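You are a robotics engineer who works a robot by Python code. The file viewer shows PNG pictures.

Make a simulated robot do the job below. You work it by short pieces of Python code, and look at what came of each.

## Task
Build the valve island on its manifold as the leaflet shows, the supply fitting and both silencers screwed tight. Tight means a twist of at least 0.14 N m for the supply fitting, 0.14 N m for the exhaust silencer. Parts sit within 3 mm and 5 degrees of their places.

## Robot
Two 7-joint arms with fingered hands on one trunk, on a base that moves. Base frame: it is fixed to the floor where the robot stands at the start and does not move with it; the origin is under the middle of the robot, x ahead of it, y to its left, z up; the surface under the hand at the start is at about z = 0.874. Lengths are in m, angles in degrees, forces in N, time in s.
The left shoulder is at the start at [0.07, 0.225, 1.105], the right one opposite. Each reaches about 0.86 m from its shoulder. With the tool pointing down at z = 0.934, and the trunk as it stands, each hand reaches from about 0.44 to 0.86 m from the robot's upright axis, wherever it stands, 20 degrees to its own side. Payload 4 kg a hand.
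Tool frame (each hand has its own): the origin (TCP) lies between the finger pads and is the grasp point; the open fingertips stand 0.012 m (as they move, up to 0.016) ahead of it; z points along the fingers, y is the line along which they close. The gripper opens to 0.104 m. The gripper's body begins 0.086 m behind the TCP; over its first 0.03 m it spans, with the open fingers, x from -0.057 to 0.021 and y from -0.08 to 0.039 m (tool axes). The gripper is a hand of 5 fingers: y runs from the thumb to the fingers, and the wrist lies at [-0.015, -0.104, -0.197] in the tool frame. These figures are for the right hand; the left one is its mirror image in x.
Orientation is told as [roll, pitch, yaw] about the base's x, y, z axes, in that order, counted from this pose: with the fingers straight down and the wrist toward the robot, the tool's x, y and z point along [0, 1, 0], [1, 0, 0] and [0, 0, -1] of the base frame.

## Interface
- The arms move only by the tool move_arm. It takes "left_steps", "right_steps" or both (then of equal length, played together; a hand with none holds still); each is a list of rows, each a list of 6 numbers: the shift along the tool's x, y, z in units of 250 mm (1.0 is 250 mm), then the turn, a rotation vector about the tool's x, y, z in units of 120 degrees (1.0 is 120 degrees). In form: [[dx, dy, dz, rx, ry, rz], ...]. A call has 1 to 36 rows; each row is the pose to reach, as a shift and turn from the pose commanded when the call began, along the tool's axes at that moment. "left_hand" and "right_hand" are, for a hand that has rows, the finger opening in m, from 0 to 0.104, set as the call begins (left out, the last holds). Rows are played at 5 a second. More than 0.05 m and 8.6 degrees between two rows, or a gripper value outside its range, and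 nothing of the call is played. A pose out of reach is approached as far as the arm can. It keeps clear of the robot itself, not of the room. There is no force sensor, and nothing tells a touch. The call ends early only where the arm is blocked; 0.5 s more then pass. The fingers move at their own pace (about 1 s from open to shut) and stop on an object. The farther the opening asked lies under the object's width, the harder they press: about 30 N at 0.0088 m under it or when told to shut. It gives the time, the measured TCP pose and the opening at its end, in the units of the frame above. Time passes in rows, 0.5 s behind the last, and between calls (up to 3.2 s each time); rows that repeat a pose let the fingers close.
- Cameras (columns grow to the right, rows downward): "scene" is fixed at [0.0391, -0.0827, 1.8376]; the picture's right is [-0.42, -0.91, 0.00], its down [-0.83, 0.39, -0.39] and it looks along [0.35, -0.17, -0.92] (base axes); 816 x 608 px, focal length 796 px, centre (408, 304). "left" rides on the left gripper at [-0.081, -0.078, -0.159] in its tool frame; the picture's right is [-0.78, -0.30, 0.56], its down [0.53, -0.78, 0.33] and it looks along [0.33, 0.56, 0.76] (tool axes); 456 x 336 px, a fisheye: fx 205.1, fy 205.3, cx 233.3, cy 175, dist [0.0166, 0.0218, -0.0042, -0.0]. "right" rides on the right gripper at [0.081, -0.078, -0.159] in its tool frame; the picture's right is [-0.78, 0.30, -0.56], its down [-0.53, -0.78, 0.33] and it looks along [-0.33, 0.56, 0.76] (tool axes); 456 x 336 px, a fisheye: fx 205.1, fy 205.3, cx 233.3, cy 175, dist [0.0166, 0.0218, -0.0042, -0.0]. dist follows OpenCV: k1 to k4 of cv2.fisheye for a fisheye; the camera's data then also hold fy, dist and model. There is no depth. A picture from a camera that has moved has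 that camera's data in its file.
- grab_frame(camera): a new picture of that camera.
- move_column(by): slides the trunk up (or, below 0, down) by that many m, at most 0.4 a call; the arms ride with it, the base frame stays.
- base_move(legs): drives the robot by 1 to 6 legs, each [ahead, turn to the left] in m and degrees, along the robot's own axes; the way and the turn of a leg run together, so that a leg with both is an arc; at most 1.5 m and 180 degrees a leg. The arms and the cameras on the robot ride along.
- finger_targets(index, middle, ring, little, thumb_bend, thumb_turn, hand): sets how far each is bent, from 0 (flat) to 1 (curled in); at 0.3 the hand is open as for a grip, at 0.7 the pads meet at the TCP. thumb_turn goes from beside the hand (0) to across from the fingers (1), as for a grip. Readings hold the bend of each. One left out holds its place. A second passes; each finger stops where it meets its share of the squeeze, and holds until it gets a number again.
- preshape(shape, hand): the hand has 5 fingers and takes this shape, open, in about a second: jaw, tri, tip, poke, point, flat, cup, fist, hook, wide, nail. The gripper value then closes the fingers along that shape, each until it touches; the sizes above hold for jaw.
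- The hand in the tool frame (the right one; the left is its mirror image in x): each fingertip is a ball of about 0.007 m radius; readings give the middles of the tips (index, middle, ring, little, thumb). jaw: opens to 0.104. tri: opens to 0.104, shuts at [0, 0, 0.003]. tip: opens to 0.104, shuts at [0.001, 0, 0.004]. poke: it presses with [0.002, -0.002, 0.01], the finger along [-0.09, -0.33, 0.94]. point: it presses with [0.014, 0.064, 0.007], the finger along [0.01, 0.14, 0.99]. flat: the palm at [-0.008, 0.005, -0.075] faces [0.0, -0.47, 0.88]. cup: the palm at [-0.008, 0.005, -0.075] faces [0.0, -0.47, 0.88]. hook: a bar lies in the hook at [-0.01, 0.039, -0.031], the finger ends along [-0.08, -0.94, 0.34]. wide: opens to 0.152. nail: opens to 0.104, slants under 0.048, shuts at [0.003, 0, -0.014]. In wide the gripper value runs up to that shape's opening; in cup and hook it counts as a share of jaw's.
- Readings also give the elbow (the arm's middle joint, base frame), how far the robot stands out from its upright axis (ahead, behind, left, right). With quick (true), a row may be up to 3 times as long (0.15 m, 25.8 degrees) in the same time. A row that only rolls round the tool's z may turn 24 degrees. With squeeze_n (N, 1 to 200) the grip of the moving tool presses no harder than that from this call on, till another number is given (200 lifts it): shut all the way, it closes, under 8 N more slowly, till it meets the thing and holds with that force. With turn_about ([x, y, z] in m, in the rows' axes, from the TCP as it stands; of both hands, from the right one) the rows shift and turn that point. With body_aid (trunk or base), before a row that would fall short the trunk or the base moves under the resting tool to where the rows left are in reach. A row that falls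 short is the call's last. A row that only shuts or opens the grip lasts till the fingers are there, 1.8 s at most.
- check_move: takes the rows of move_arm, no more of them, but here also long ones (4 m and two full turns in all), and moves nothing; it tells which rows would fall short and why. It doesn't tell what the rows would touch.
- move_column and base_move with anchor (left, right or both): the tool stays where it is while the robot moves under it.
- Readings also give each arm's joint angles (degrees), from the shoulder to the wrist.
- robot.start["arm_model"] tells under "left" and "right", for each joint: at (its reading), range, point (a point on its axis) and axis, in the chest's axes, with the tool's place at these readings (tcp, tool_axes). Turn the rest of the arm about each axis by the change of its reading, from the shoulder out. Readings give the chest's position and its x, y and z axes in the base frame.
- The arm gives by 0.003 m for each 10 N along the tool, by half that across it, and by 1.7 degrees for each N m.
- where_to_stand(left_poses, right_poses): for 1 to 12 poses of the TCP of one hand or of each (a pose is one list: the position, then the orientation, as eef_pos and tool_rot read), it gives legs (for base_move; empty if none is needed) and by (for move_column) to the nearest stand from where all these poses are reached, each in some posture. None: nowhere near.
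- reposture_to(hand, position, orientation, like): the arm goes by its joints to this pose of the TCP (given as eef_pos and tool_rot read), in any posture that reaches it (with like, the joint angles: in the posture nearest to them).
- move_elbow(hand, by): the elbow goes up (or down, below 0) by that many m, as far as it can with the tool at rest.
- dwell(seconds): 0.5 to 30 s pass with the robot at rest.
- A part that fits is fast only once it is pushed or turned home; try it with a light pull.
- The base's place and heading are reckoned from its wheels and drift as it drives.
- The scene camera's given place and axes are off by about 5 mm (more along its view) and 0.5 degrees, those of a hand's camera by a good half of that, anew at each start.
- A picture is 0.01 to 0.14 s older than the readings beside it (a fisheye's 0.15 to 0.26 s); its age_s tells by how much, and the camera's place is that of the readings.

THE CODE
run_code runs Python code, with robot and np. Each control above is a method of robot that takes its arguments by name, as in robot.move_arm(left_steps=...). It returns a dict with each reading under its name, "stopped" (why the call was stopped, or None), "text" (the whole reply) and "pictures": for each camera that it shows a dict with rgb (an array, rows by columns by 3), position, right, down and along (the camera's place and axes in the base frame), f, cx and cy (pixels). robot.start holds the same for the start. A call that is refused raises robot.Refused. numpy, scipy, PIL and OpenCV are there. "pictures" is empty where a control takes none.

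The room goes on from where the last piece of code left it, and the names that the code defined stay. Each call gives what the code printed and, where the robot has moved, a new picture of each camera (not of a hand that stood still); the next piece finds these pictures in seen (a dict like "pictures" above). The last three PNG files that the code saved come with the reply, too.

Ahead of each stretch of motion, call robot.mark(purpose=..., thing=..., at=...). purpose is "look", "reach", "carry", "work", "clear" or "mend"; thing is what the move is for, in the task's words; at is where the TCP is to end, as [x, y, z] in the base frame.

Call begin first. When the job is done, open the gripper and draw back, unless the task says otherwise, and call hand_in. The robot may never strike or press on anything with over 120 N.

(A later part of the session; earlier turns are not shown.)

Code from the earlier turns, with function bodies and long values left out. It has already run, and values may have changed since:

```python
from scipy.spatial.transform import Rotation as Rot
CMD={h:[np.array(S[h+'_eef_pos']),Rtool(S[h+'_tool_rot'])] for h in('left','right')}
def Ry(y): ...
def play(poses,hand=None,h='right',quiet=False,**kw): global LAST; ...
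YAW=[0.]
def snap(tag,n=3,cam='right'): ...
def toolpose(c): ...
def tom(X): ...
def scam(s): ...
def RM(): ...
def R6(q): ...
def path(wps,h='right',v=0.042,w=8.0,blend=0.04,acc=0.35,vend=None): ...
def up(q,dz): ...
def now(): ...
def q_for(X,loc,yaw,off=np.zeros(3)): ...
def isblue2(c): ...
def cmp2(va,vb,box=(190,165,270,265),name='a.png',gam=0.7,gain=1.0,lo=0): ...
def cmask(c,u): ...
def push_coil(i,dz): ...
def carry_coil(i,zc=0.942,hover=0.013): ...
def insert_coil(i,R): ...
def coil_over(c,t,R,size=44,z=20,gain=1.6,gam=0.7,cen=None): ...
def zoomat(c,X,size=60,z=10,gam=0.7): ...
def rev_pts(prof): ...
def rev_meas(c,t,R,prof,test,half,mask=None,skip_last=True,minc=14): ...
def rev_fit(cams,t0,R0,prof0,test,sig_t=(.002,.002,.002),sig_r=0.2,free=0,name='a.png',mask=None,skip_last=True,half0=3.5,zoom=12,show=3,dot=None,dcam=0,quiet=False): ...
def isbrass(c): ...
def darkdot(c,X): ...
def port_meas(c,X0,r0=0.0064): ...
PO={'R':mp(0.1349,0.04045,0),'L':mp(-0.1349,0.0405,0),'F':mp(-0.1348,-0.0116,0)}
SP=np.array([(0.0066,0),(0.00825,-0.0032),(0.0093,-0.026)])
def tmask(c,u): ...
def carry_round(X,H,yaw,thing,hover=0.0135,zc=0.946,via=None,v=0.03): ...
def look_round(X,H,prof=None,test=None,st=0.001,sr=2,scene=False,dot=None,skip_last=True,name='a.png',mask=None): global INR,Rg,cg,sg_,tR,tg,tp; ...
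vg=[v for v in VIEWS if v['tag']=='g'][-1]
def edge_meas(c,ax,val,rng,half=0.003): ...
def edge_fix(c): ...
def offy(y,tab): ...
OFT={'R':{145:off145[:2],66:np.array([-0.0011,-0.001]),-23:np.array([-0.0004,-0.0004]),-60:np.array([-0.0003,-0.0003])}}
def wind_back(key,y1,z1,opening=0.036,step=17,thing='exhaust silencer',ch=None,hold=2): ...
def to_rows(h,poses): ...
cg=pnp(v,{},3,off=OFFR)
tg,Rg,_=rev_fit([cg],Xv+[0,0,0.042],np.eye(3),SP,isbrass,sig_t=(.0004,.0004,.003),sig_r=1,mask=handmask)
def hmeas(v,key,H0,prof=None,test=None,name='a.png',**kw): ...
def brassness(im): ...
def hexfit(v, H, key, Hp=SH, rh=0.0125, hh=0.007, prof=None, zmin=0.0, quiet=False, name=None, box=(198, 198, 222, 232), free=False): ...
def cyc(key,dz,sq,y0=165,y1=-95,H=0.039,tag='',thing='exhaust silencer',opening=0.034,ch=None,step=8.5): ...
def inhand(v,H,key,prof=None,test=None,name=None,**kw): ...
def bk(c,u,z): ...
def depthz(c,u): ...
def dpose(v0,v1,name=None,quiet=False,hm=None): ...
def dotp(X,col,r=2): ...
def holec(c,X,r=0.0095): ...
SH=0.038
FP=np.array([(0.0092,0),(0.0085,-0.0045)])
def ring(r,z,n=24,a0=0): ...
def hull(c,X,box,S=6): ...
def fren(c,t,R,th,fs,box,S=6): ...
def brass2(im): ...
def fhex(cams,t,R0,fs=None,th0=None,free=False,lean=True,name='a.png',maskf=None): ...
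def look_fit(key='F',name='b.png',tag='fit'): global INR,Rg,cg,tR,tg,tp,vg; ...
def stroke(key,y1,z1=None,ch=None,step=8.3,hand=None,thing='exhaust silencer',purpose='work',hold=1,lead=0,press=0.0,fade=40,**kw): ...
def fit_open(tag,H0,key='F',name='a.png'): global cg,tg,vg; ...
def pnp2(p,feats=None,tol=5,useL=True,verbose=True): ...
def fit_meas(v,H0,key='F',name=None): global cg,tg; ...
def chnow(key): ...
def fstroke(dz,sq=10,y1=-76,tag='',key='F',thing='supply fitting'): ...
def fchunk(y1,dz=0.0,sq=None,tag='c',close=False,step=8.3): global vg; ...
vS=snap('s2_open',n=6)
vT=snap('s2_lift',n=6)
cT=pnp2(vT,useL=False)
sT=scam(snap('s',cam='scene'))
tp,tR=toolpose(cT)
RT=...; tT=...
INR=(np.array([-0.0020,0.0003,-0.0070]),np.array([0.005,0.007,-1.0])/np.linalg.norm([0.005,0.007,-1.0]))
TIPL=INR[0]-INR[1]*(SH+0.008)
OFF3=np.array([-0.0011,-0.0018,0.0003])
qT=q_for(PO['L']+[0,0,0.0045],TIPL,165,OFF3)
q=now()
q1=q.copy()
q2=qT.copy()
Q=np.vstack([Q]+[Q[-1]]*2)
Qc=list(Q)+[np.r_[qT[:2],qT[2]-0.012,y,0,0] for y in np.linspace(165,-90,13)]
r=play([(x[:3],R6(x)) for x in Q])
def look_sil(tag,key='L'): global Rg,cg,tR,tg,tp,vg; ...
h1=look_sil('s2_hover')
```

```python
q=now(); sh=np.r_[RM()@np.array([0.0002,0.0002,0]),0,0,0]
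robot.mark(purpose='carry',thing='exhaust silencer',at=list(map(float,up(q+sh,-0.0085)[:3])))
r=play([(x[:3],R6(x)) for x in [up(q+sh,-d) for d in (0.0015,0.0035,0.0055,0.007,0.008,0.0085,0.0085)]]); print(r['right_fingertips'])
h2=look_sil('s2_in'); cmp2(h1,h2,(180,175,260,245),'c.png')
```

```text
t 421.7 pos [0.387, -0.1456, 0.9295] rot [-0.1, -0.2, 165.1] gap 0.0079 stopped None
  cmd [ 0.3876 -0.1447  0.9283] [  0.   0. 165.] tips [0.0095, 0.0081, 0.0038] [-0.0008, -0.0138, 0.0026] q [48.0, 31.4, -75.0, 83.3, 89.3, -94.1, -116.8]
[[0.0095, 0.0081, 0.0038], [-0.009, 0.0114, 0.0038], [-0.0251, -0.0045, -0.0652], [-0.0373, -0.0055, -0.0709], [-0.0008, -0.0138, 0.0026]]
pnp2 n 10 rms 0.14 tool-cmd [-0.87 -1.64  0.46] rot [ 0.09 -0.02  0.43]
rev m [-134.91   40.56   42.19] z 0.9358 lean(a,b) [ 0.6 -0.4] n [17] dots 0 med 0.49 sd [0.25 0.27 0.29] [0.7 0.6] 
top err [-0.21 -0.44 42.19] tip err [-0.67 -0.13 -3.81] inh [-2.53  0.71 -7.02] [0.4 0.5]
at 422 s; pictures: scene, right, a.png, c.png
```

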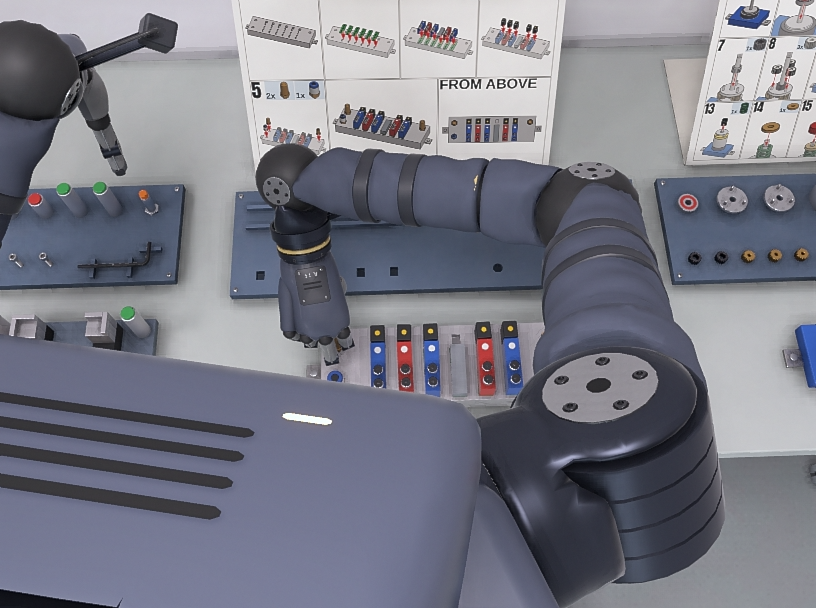

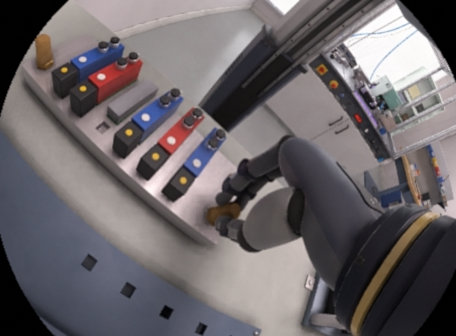

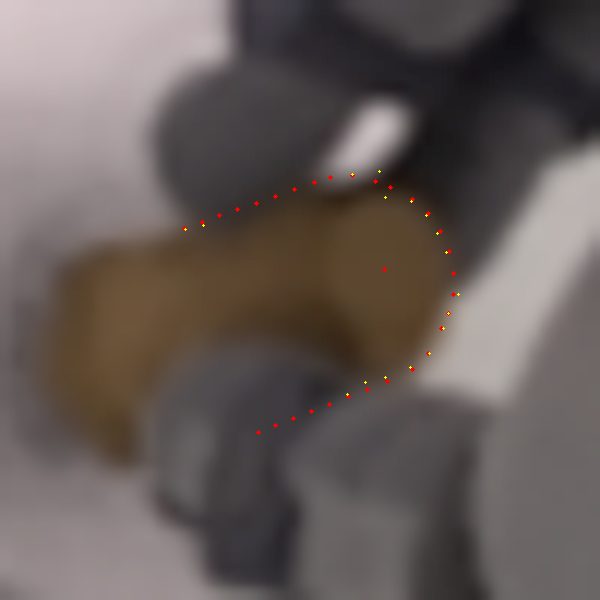

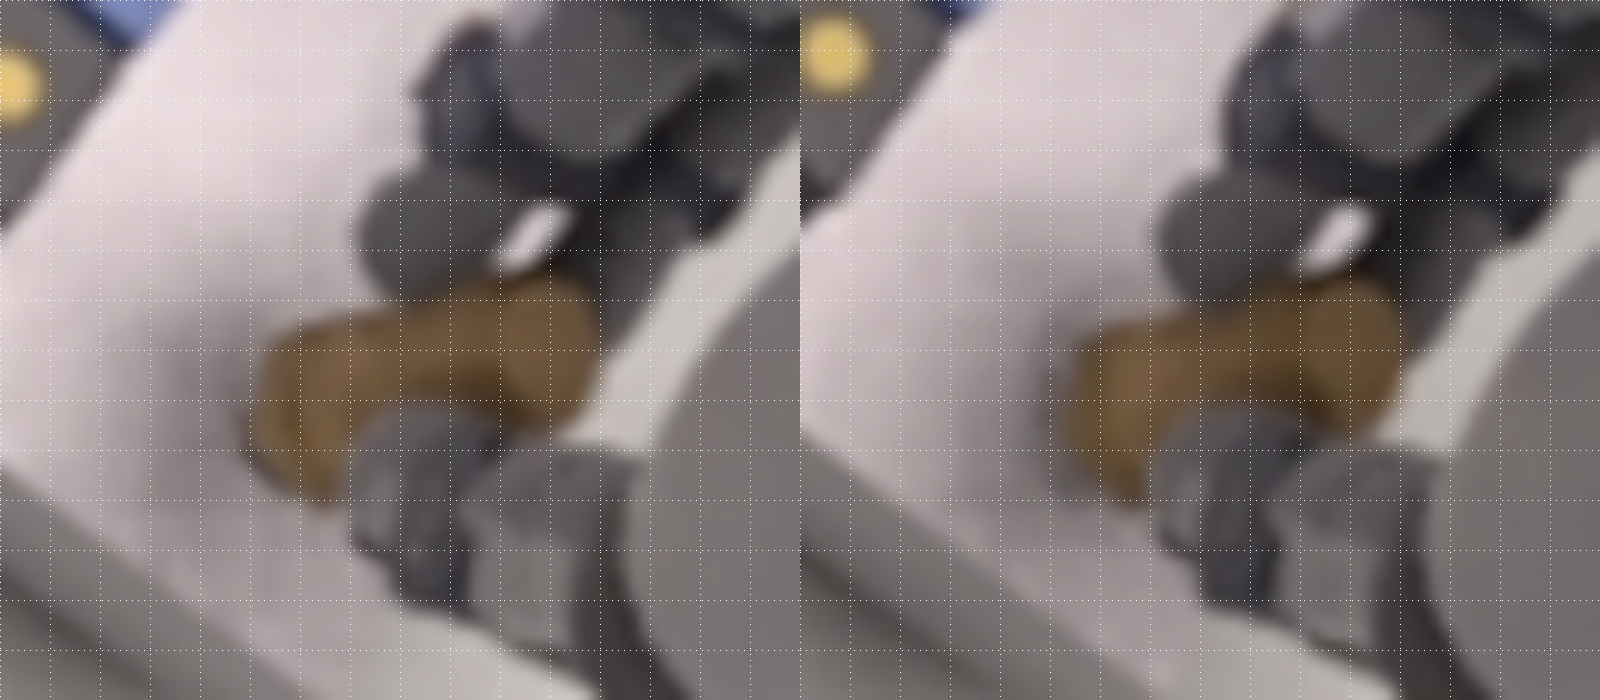

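```python
OFT['L']={k:v.copy() for k,v in OFT['F'].items()}; print(chnow('L')*1000)
q=now()
r=stroke('L',-90,z1=q[2]-0.0022,press=0.0012,ch=chnow('L'),hold=1,step=8.5)
T=np.array(r['right_fingertips'])[[0,1,4]]*1000; d=(np.array(r['right_eef_pos'])-CMD['right'][0])*1000; print(T.round(1).tolist(),d.round(1))
k1=snap('l_end1'); cmp2(h2,k1,(180,175,260,245),'b.png')
CHS=np.array([-0.0007,-0.0003,0.003])
def sil_meas(v,H0,key='L',name=None):
    global cg,tg
    v['closed']=False; cg=pnp2(v,useL=False); tp,tR=toolpose(cg)
    tg,_,_=rev_fit([cg],PO[key]+[0,0,H0],np.eye(3),SP,isbrass,sig_t=(.0002,.0002,.004),sig_r=0.2,mask=tmask,name=name)
    H=tg[2]-PO[key][2]; print(v['tag'],'height',round(H*1000,2),'in hand',(tR.T@(tg-tp)*1000).round(2)); return hexfit(v,H,key,Hp=SH,free=True)
if abs(T[2,0])<2.5 and np.linalg.norm(d[:2])<3:
    r=wind_back('L',170,now()[2],opening=0.030,step=17,hold=2,ch=CHS)
    l2=snap('l_open2',n=6); sil_meas(l2,0.0415,name='a.png')
```

```text
[-2.3605  0.1207  3.    ]
t 428.4 pos [0.3893, -0.143, 0.9278] rot [0.2, 0.0, -89.7] gap 0.0084 stopped None
  cmd [ 0.3901 -0.1426  0.9261] [  0.   0. -90.] tips [0.0095, 0.0081, 0.0038] [0.0008, -0.0134, 0.0029] q [1.3, -8.6, -25.7, 98.9, -44.8, -115.2, 101.1]
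[[9.5, 8.1, 3.8], [-8.9, 11.0, 3.3], [0.8, -13.4, 2.9]] [-0.8 -0.4  1.7]
t 433.7 pos [0.3867, -0.1435, 0.9267] rot [-0.1, 0.0, 170.7] gap 0.0298 stopped None
  cmd [ 0.3877 -0.143   0.9261] [  0.   0. 170.] tips [0.0081, 0.0215, 0.0045] [-0.0002, -0.0228, 0.003] q [53.7, 30.7, -84.3, 82.6, 93.0, -91.3, -120.5]
pnp2 n 10 rms 0.14 tool-cmd [-1.04 -2.58 -0.09] rot [ 0.22 -0.18  0.68]
rev m [-134.99   41.19   41.55] z 0.9351 lean(a,b) [ 0. -0.] n [24] dots 0 med 0.21 sd [0.13 0.18 0.38] [0.2 0.2] 
l_open2 height 41.55 in hand [-1.78 -0.39 -9.13]
l_open2 hex base 42.3 in hand 52.3 yaw 170 shift [ 2.07 -0.63] amp 0.99 [-2.57  3.16] cost [np.float64(0.79), np.float64(0.79), np.float64(0.79), np.float64(0.79), np.float64(1.07)]
at 434 s; pictures: scene, right, b.png, a.png
```

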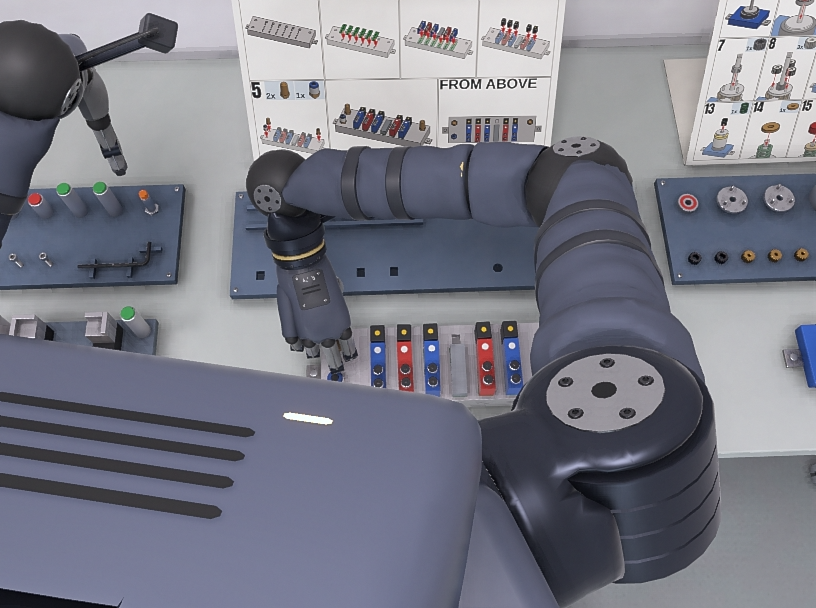

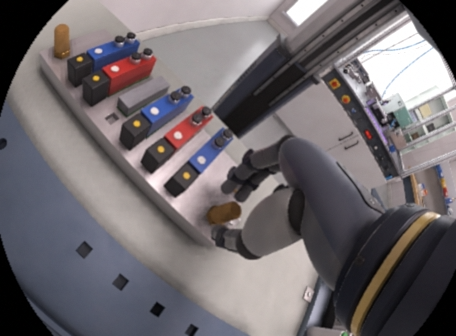

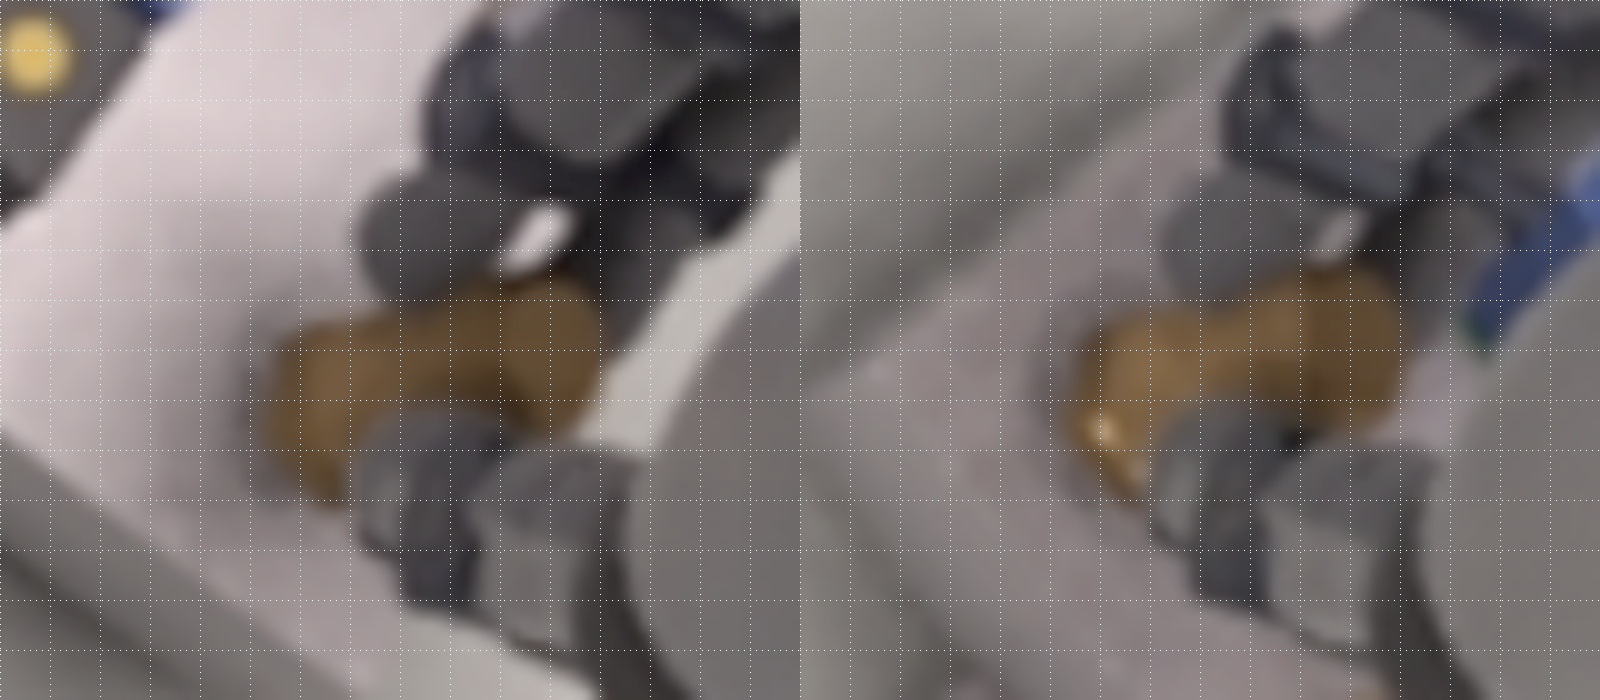

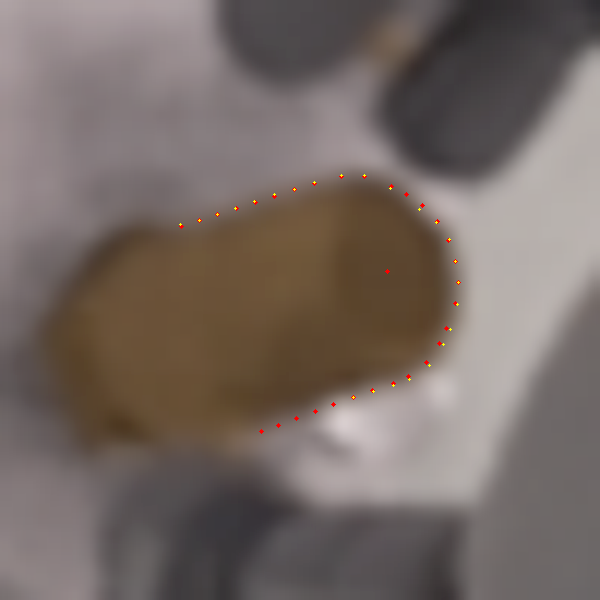

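```python
OFT['L'][175]=np.array([-0.001,-0.0023]); OFT['L'][145]=np.array([-0.001,-0.0018]); OFT['L'][-76]=np.array([-0.0009,-0.0014])
def sstroke(dz,tag,y1=-90,sq=10):
    r=stroke('L',y1,z1=now()[2]-dz,hold=1,lead=2,hand=0.0,squeeze_n=sq,step=8.5,ch=chnow('L'))
    T=np.array(r['right_fingertips'])[[0,1,4]]*1000; d=(np.array(r['right_eef_pos'])-CMD['right'][0])*1000
    print('tips',T.round(1).tolist(),'off',d.round(1)); v=snap('end'+tag,n=4)
    return v,(abs(T[2,0])<2.5 and T[2,1]<-11 and np.linalg.norm(d[:2])<3)
k2,ok=sstroke(0.001,'l2'); cmp2(l2,k2,(180,175,260,245),'b.png')
if ok:
    r=wind_back('L',170,now()[2],opening=0.030,step=17,hold=2,ch=CHS)
    l3=snap('l_open3',n=6); sil_meas(l3,0.0405,name='a.png')
```

```text
t 441.9 pos [0.3881, -0.1435, 0.9258] rot [0.4, -0.1, -89.9] gap 0.0074 stopped None
  cmd [ 0.389  -0.1428  0.9251] [  0.   0. -90.] tips [0.009, 0.0077, 0.0041] [0.0013, -0.0157, 0.0026] q [1.4, -7.8, -26.4, 98.9, -44.0, -115.5, 102.3]
tips [[9.0, 7.7, 4.1], [-7.6, 9.6, 4.3], [1.3, -15.7, 2.6]] off [-0.9 -0.7  0.7]
t 447.2 pos [0.3876, -0.1429, 0.9241] rot [0.1, -0.1, 170.6] gap 0.0317 stopped None
  cmd [ 0.3876 -0.1425  0.9251] [  0.   0. 170.] tips [0.0082, 0.0213, 0.0042] [0.0001, -0.0231, 0.0035] q [53.8, 30.4, -84.7, 82.0, 93.2, -91.1, -120.6]
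pnp2 n 10 rms 0.17 tool-cmd [-0.97 -1.86 -0.1 ] rot [ 0.14 -0.    0.73]
rev m [-134.98   41.18   40.2 ] z 0.9338 lean(a,b) [ 0.1 -0. ] n [25] dots 0 med 0.3 sd [0.12 0.18 0.38] [0.2 0.2] 
l_open3 height 40.2 in hand [-0.59 -0.57 -8.8 ]
l_open3 hex base 38.0 in hand 48.0 yaw 170 shift [1.98 1.21] amp 0.99 [-2.35  3.42] cost [np.float64(0.86), np.float64(0.87), np.float64(0.87), np.float64(0.87), np.float64(0.88)]
at 447 s; pictures: scene, b.png, a.png
```

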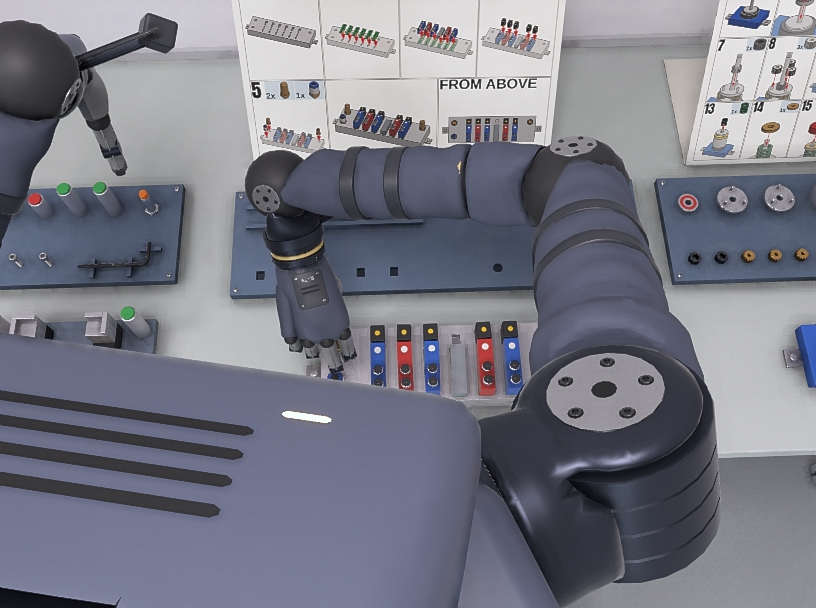

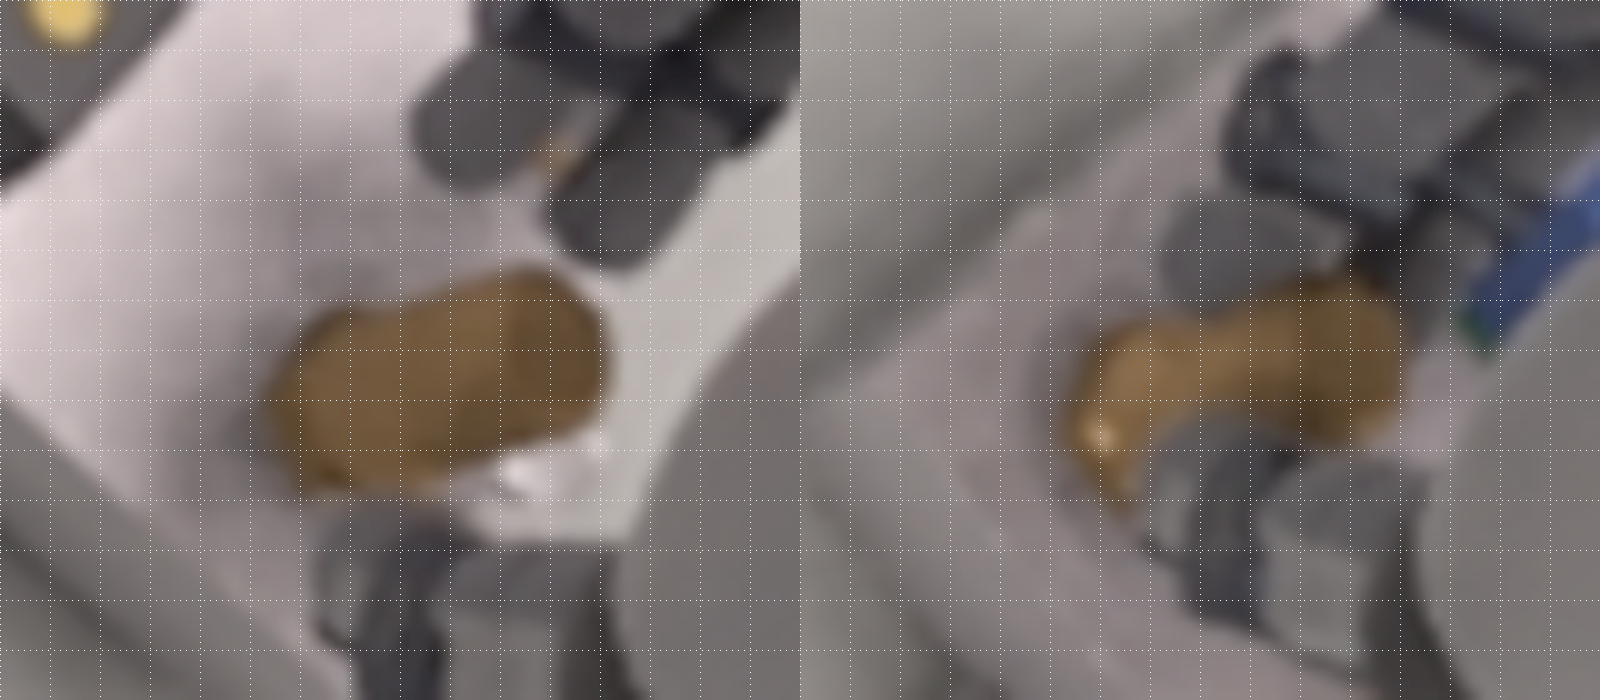

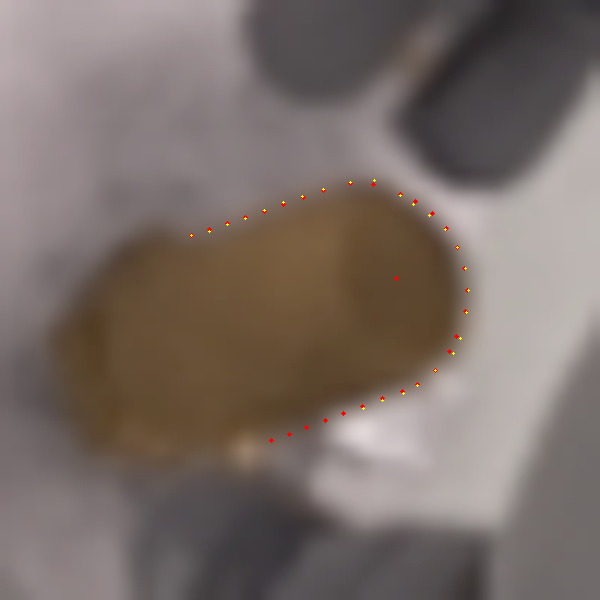

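```python
k3,ok=sstroke(0.001,'l3'); cmp2(l3,k3,(180,175,260,245),'b.png')
if ok:
    r=wind_back('L',170,now()[2],opening=0.030,step=17,hold=2,ch=CHS)
    l4=snap('l_open4',n=6); sil_meas(l4,0.0395,name='a.png')
```

```text
t 455.4 pos [0.3871, -0.1429, 0.9245] rot [-0.2, 0.0, -89.6] gap 0.0085 stopped None
  cmd [ 0.3886 -0.143   0.9241] [  0.   0. -90.] tips [0.0069, 0.0102, 0.0035] [-0.0001, -0.0135, 0.0026] q [1.5, -7.6, -26.6, 98.6, -43.5, -115.7, 102.1]
tips [[6.9, 10.2, 3.5], [-9.3, 8.8, 3.9], [-0.1, -13.5, 2.6]] off [-1.5  0.1  0.4]
t 460.7 pos [0.3884, -0.1421, 0.9244] rot [0.1, -0.2, 170.6] gap 0.0301 stopped None
  cmd [ 0.3876 -0.1425  0.9241] [  0.   0. 170.] tips [0.0081, 0.0204, 0.0039] [0.0003, -0.0232, 0.0037] q [51.8, 29.9, -81.8, 81.6, 91.1, -92.9, -120.8]
pnp2 n 10 rms 0.17 tool-cmd [-2.07 -2.14 -0.61] rot [ 0.11 -0.07  0.38]
rev m [-134.9    41.13   39.31] z 0.9329 lean(a,b) [0. 0.] n [24] dots 0 med 0.35 sd [0.13 0.18 0.38] [0.2 0.2] 
l_open4 height 39.31 in hand [-0.99 -1.55 -9.42]
l_open4 hex base 15.5 in hand 25.5 yaw 170 shift [1.04 0.37] amp 0.99 [-3.02 -2.35] cost [np.float64(1.16), np.float64(1.17), np.float64(1.19), np.float64(1.19), np.float64(1.24)]
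at 461 s; pictures: scene, b.png, a.png
```

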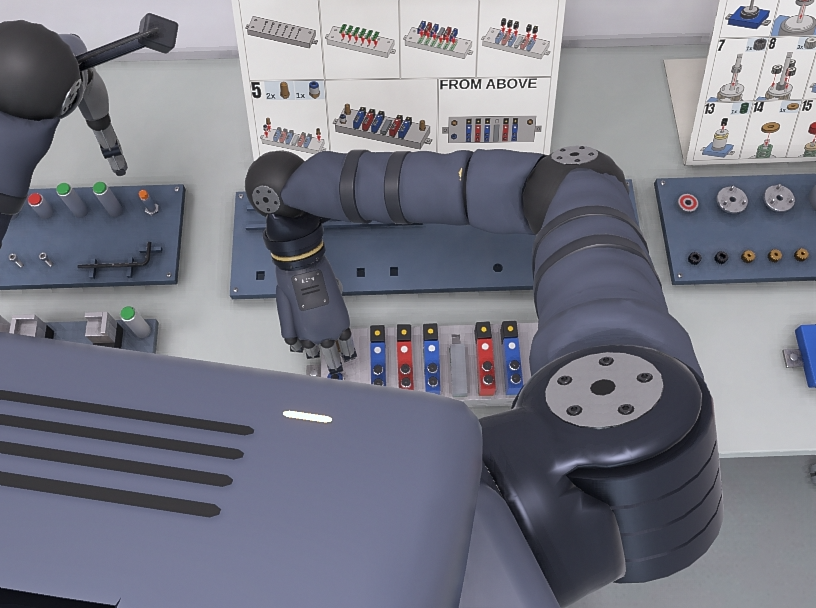

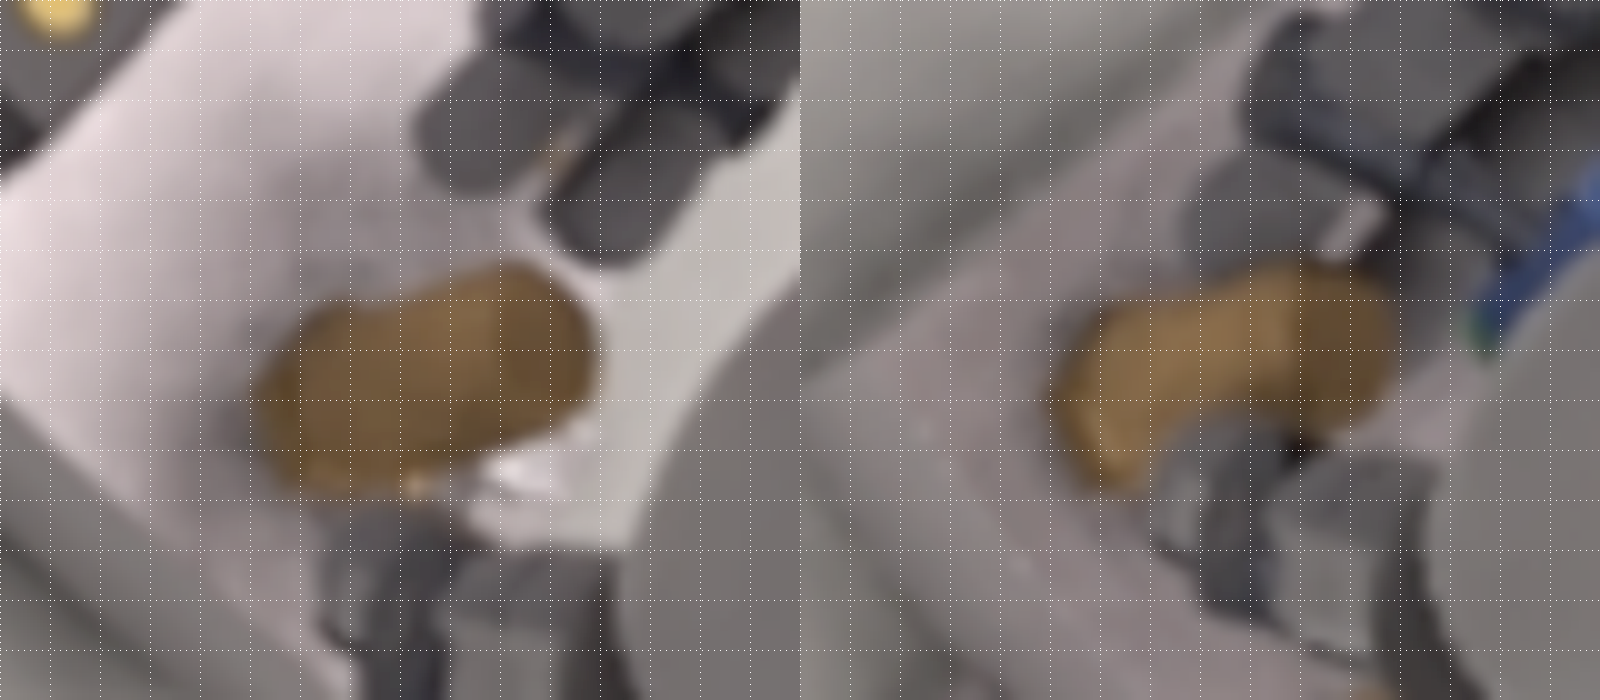

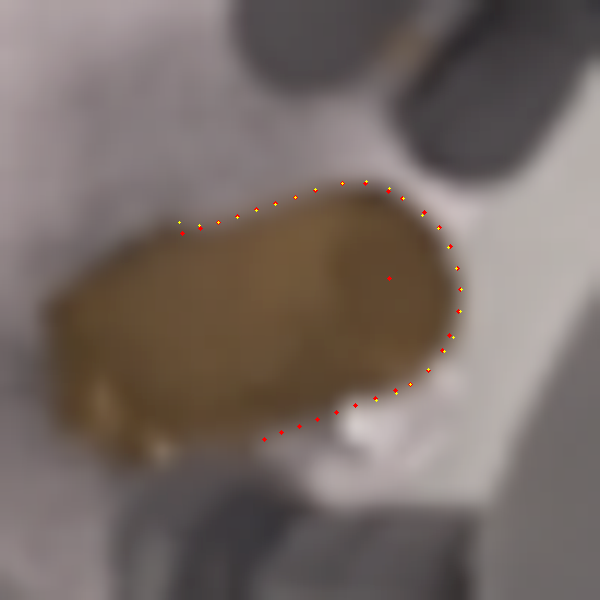

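```python
k4,ok=sstroke(0.0008,'l4'); cmp2(l4,k4,(180,175,260,245),'b.png'); print(ok)
hexfit(l4,0.0393,'L',Hp=SH,rh=0.0107,hh=0.0088); hexfit(k4,0.0383,'L',Hp=SH,rh=0.0107,hh=0.0088)
for v,H in ((h2,.0425),(k1,.0415),(l2,.0415),(k2,.0404),(l3,.0404),(k3,.0393)): hexfit(v,H,'L',Hp=SH,rh=0.0107,hh=0.0088)
```

```text
t 468.6 pos [0.3881, -0.1425, 0.9236] rot [0.0, 0.2, -89.6] gap 0.0074 stopped None
  cmd [ 0.3886 -0.143   0.9233] [  0.   0. -90.] tips [0.0099, 0.0087, 0.0037] [0.0011, -0.0132, 0.003] q [1.3, -7.7, -26.4, 98.6, -43.4, -115.2, 102.2]
tips [[9.9, 8.7, 3.7], [-9.5, 11.1, 2.3], [1.1, -13.2, 3.0]] off [-0.5  0.5  0.3]
True
l_open4 hex base 5.1 in hand 15.1 yaw -190 shift [2.14 0.08] amp 0.97 [0. 0.] cost [np.float64(2.31), np.float64(2.31), np.float64(2.32), np.float64(2.32), np.float64(2.35)]
endl4 hex base 8.2 in hand 38.2 yaw -90 shift [0.7  0.83] amp 0.92 [0. 0.] cost [np.float64(4.38), np.float64(4.38), np.float64(4.38), np.float64(4.38), np.float64(4.38)]
s2_in hex base 52.2 in hand 7.2 yaw -195 shift [2.52 0.71] amp 0.96 [0. 0.] cost [np.float64(1.76), np.float64(1.76), np.float64(1.76), np.float64(1.76), np.float64(1.79)]
l_end1 hex base 34.0 in hand 4.0 yaw -90 shift [0.94 1.61] amp 0.92 [0. 0.] cost [np.float64(3.72), np.float64(3.72), np.float64(3.72), np.float64(3.73), np.float64(4.94)]
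l_open2 hex base 45.6 in hand 55.6 yaw -190 shift [ 2.81 -0.83] amp 0.98 [0. 0.] cost [np.float64(1.37), np.float64(1.37), np.float64(1.38), np.float64(1.38), np.float64(3.53)]
endl2 hex base 29.4 in hand 59.4 yaw -90 shift [0.55 1.64] amp 0.95 [0. 0.] cost [np.float64(2.14), np.float64(2.14), np.float64(2.14), np.float64(2.14), np.float64(2.66)]
l_open3 hex base 39.6 in hand 49.6 yaw -190 shift [2.46 1.07] amp 0.98 [0. 0.] cost [np.float64(1.19), np.float64(1.19), np.float64(1.19), np.float64(1.19), np.float64(2.13)]
endl3 hex base 19.1 in hand 49.1 yaw -90 shift [-0.38  1.11] amp 0.99 [0. 0.] cost [np.float64(0.75), np.float64(0.75), np.float64(0.75), np.float64(0.75), np.float64(0.75)]
at 469 s; pictures: scene, right, b.png
```

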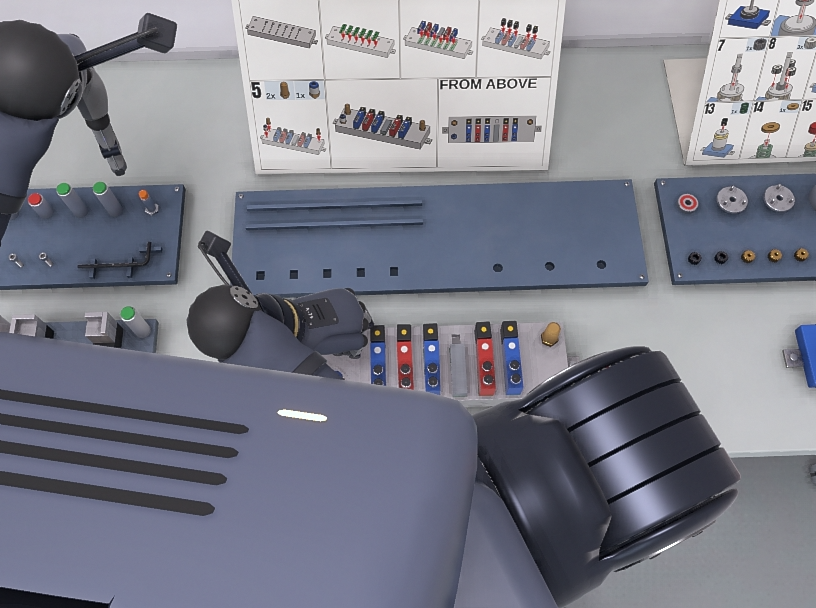

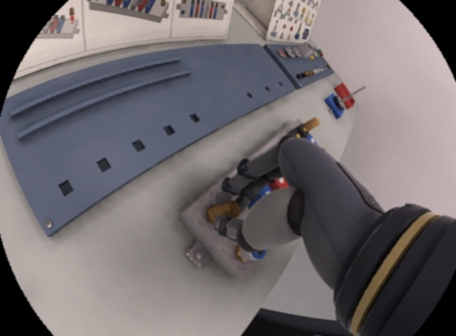

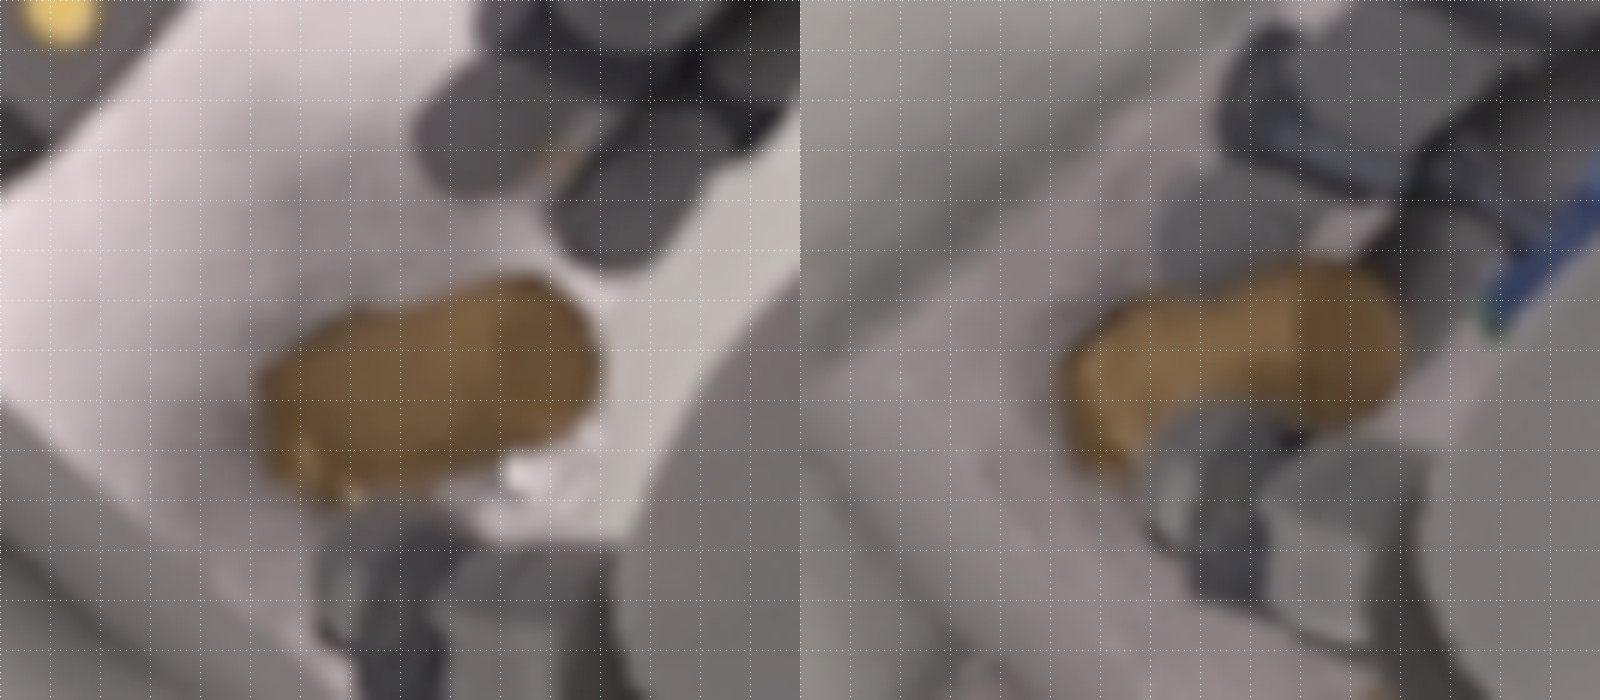

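```python
OFT['L'][66]=np.array([-0.0009,-0.0008]); OFT['L'][-23]=np.array([-0.0009,-0.0009]); OFT['L'][-76]=np.array([-0.0011,-0.0013])
r=wind_back('L',90,0.9224,opening=0.030,step=17,hold=2,ch=CHS)
l5=snap('l_open5',n=6); th5=sil_meas(l5,0.0383,name='a.png'); print(hexfit(l5,0.0383,'L',Hp=SH,rh=0.0107,hh=0.0088)); inhand(l5,0.0383,'L')
```

```text
t 473.2 pos [0.3856, -0.1439, 0.923] rot [-0.1, -0.1, 90.7] gap 0.0289 stopped None
  cmd [ 0.3872 -0.1427  0.9224] [ 0.  0. 90.] tips [0.0097, 0.0218, 0.0044] [0.0006, -0.0233, 0.0025] q [38.8, 51.2, -74.8, 102.5, 84.6, -45.7, -54.7]
pnp2 n 6 rms 0.21 tool-cmd [-2.47 -1.28  0.1 ] rot [ 0.23 -0.16  0.47]
rev m [-134.73   40.89   37.96] z 0.9315 lean(a,b) [0.  0.1] n [22] dots 0 med 0.22 sd [0.19 0.11 0.39] [0.2 0.2] 
l_open5 height 37.96 in hand [-2.18 -0.04 -9.02]
l_open5 hex base 12.2 in hand 42.2 yaw 90 shift [-0.78 -1.51] amp 0.98 [-3.61  1.76] cost [np.float64(1.72), np.float64(1.74), np.float64(1.74), np.float64(1.75), np.float64(1.91)]
l_open5 hex base 38.5 in hand 8.5 yaw 90 shift [ 0.73 -1.9 ] amp 0.94 [0. 0.] cost [np.float64(4.12), np.float64(4.22), np.float64(4.23), np.float64(4.28), np.float64(4.71)]
38.5092231737535
l_open5 yaw 90 loc [-0.14  0.28 -9.17] tool-cmd [-0.38 -1.68] read-cmd [-1.6 -1.2  0.6]
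at 473 s; pictures: scene, right, a.png
```

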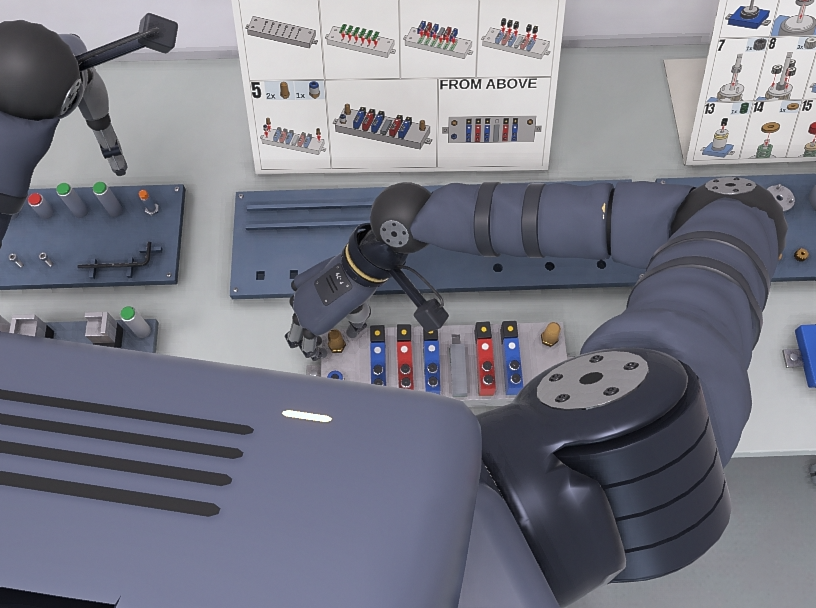

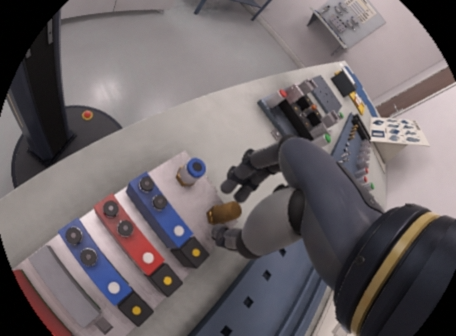

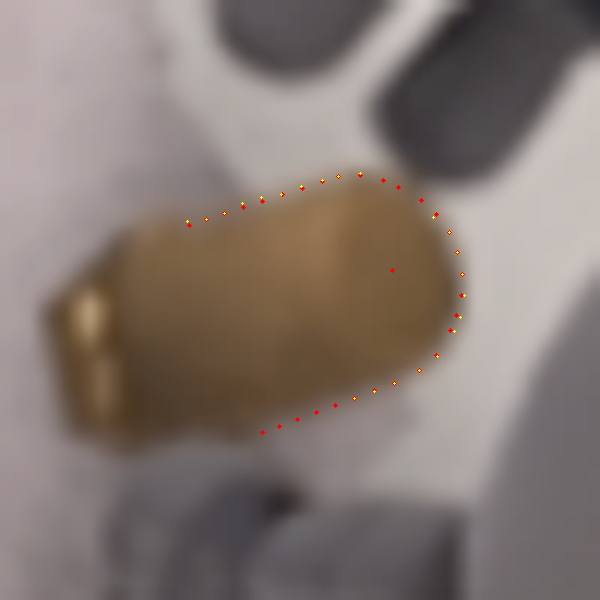

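```python
q=now(); q[:3]+=Ry(90)@np.array([-0.0013,0,0])
robot.mark(purpose='reach',thing='exhaust silencer',at=list(map(float,q[:3])))
r=play([(q[:3],R6(q))])
OFT['L'][90]=np.array([-0.002,-0.0012]); OFT['L'][66]=np.array([-0.0013,-0.0009]); CHN=np.array([-0.0008,0.0,0.003])
def schunk(y1,dz=0.0,sq=None,tag='c',close=False,step=8.3,key='L'):
    kw={} if sq is None else dict(squeeze_n=sq)
    r=stroke(key,y1,z1=now()[2]-dz,hold=1,lead=2 if close else 0,hand=0.0,step=step,ch=CHN,**kw)
    T=np.array(r['right_fingertips'])[[0,1,4]]*1000; d=(np.array(r['right_eef_pos'])-CMD['right'][0])*1000
    print('tips',T.round(1).tolist(),'off',d.round(1),'yaw lag',round(r['right_tool_rot'][2]-y1,1)); return snap(tag,n=6)
m1=schunk(40,0.0002,sq=14,tag='m1',close=True); cmp2(l5,m1,(180,175,260,245),'b.png')
```

```text
t 473.7 pos [0.3887, -0.1422, 0.9227] rot [-0.1, -0.1, 90.7] gap 0.0289 stopped None
  cmd [ 0.3885 -0.1427  0.9224] [ 0.  0. 90.] tips [0.0097, 0.0218, 0.0044] [0.0006, -0.0233, 0.0025] q [39.0, 51.0, -74.7, 102.1, 84.8, -45.8, -54.9]
t 477.0 pos [0.3867, -0.1425, 0.9224] rot [0.1, 0.0, 40.5] gap 0.0071 stopped None
  cmd [ 0.3877 -0.1426  0.9222] [ 0.  0. 40.] tips [0.0092, 0.0095, 0.0042] [-0.001, -0.0129, 0.0033] q [16.1, 50.8, -58.2, 116.6, 25.8, -45.6, 23.1]
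tips [[9.2, 9.5, 4.2], [-9.2, 11.6, 4.6], [-1.0, -12.9, 3.3]] off [-1.   0.1  0.2] yaw lag 0.5
at 477 s; pictures: scene, right, b.png
```

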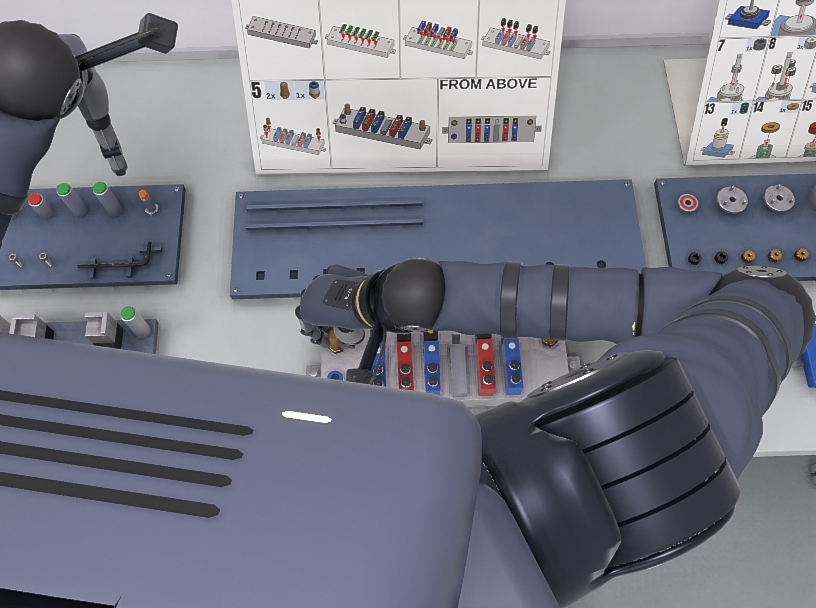

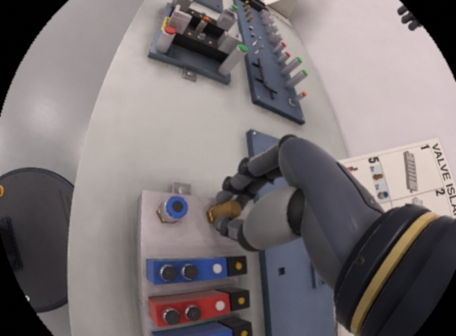

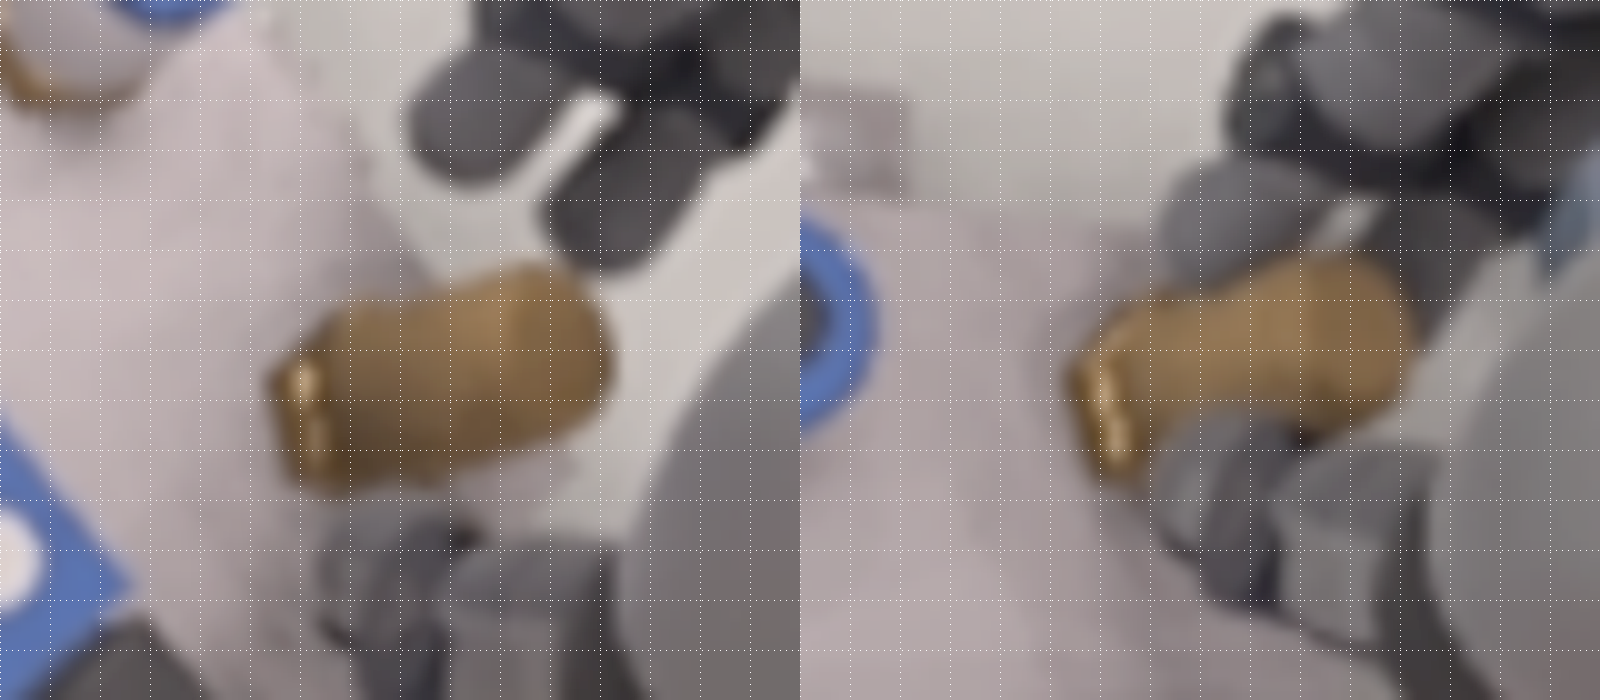

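```python
m2=schunk(0,0.0001,tag='m2'); cmp2(m1,m2,(180,175,260,245),'b.png')
```

```text
t 478.6 pos [0.387, -0.141, 0.9211] rot [0.4, 0.0, 0.8] gap 0.0062 stopped None
  cmd [ 0.388  -0.1424  0.9221] [0. 0. 0.] tips [0.0086, 0.0078, 0.0036] [-0.0042, -0.0125, 0.0034] q [2.2, 36.0, -47.4, 120.3, -5.3, -71.5, 58.0]
tips [[8.6, 7.8, 3.6], [-9.4, 12.1, 3.8], [-4.2, -12.5, 3.4]] off [-1.   1.4 -1. ] yaw lag 0.8
at 479 s; pictures: scene, right, b.png
```

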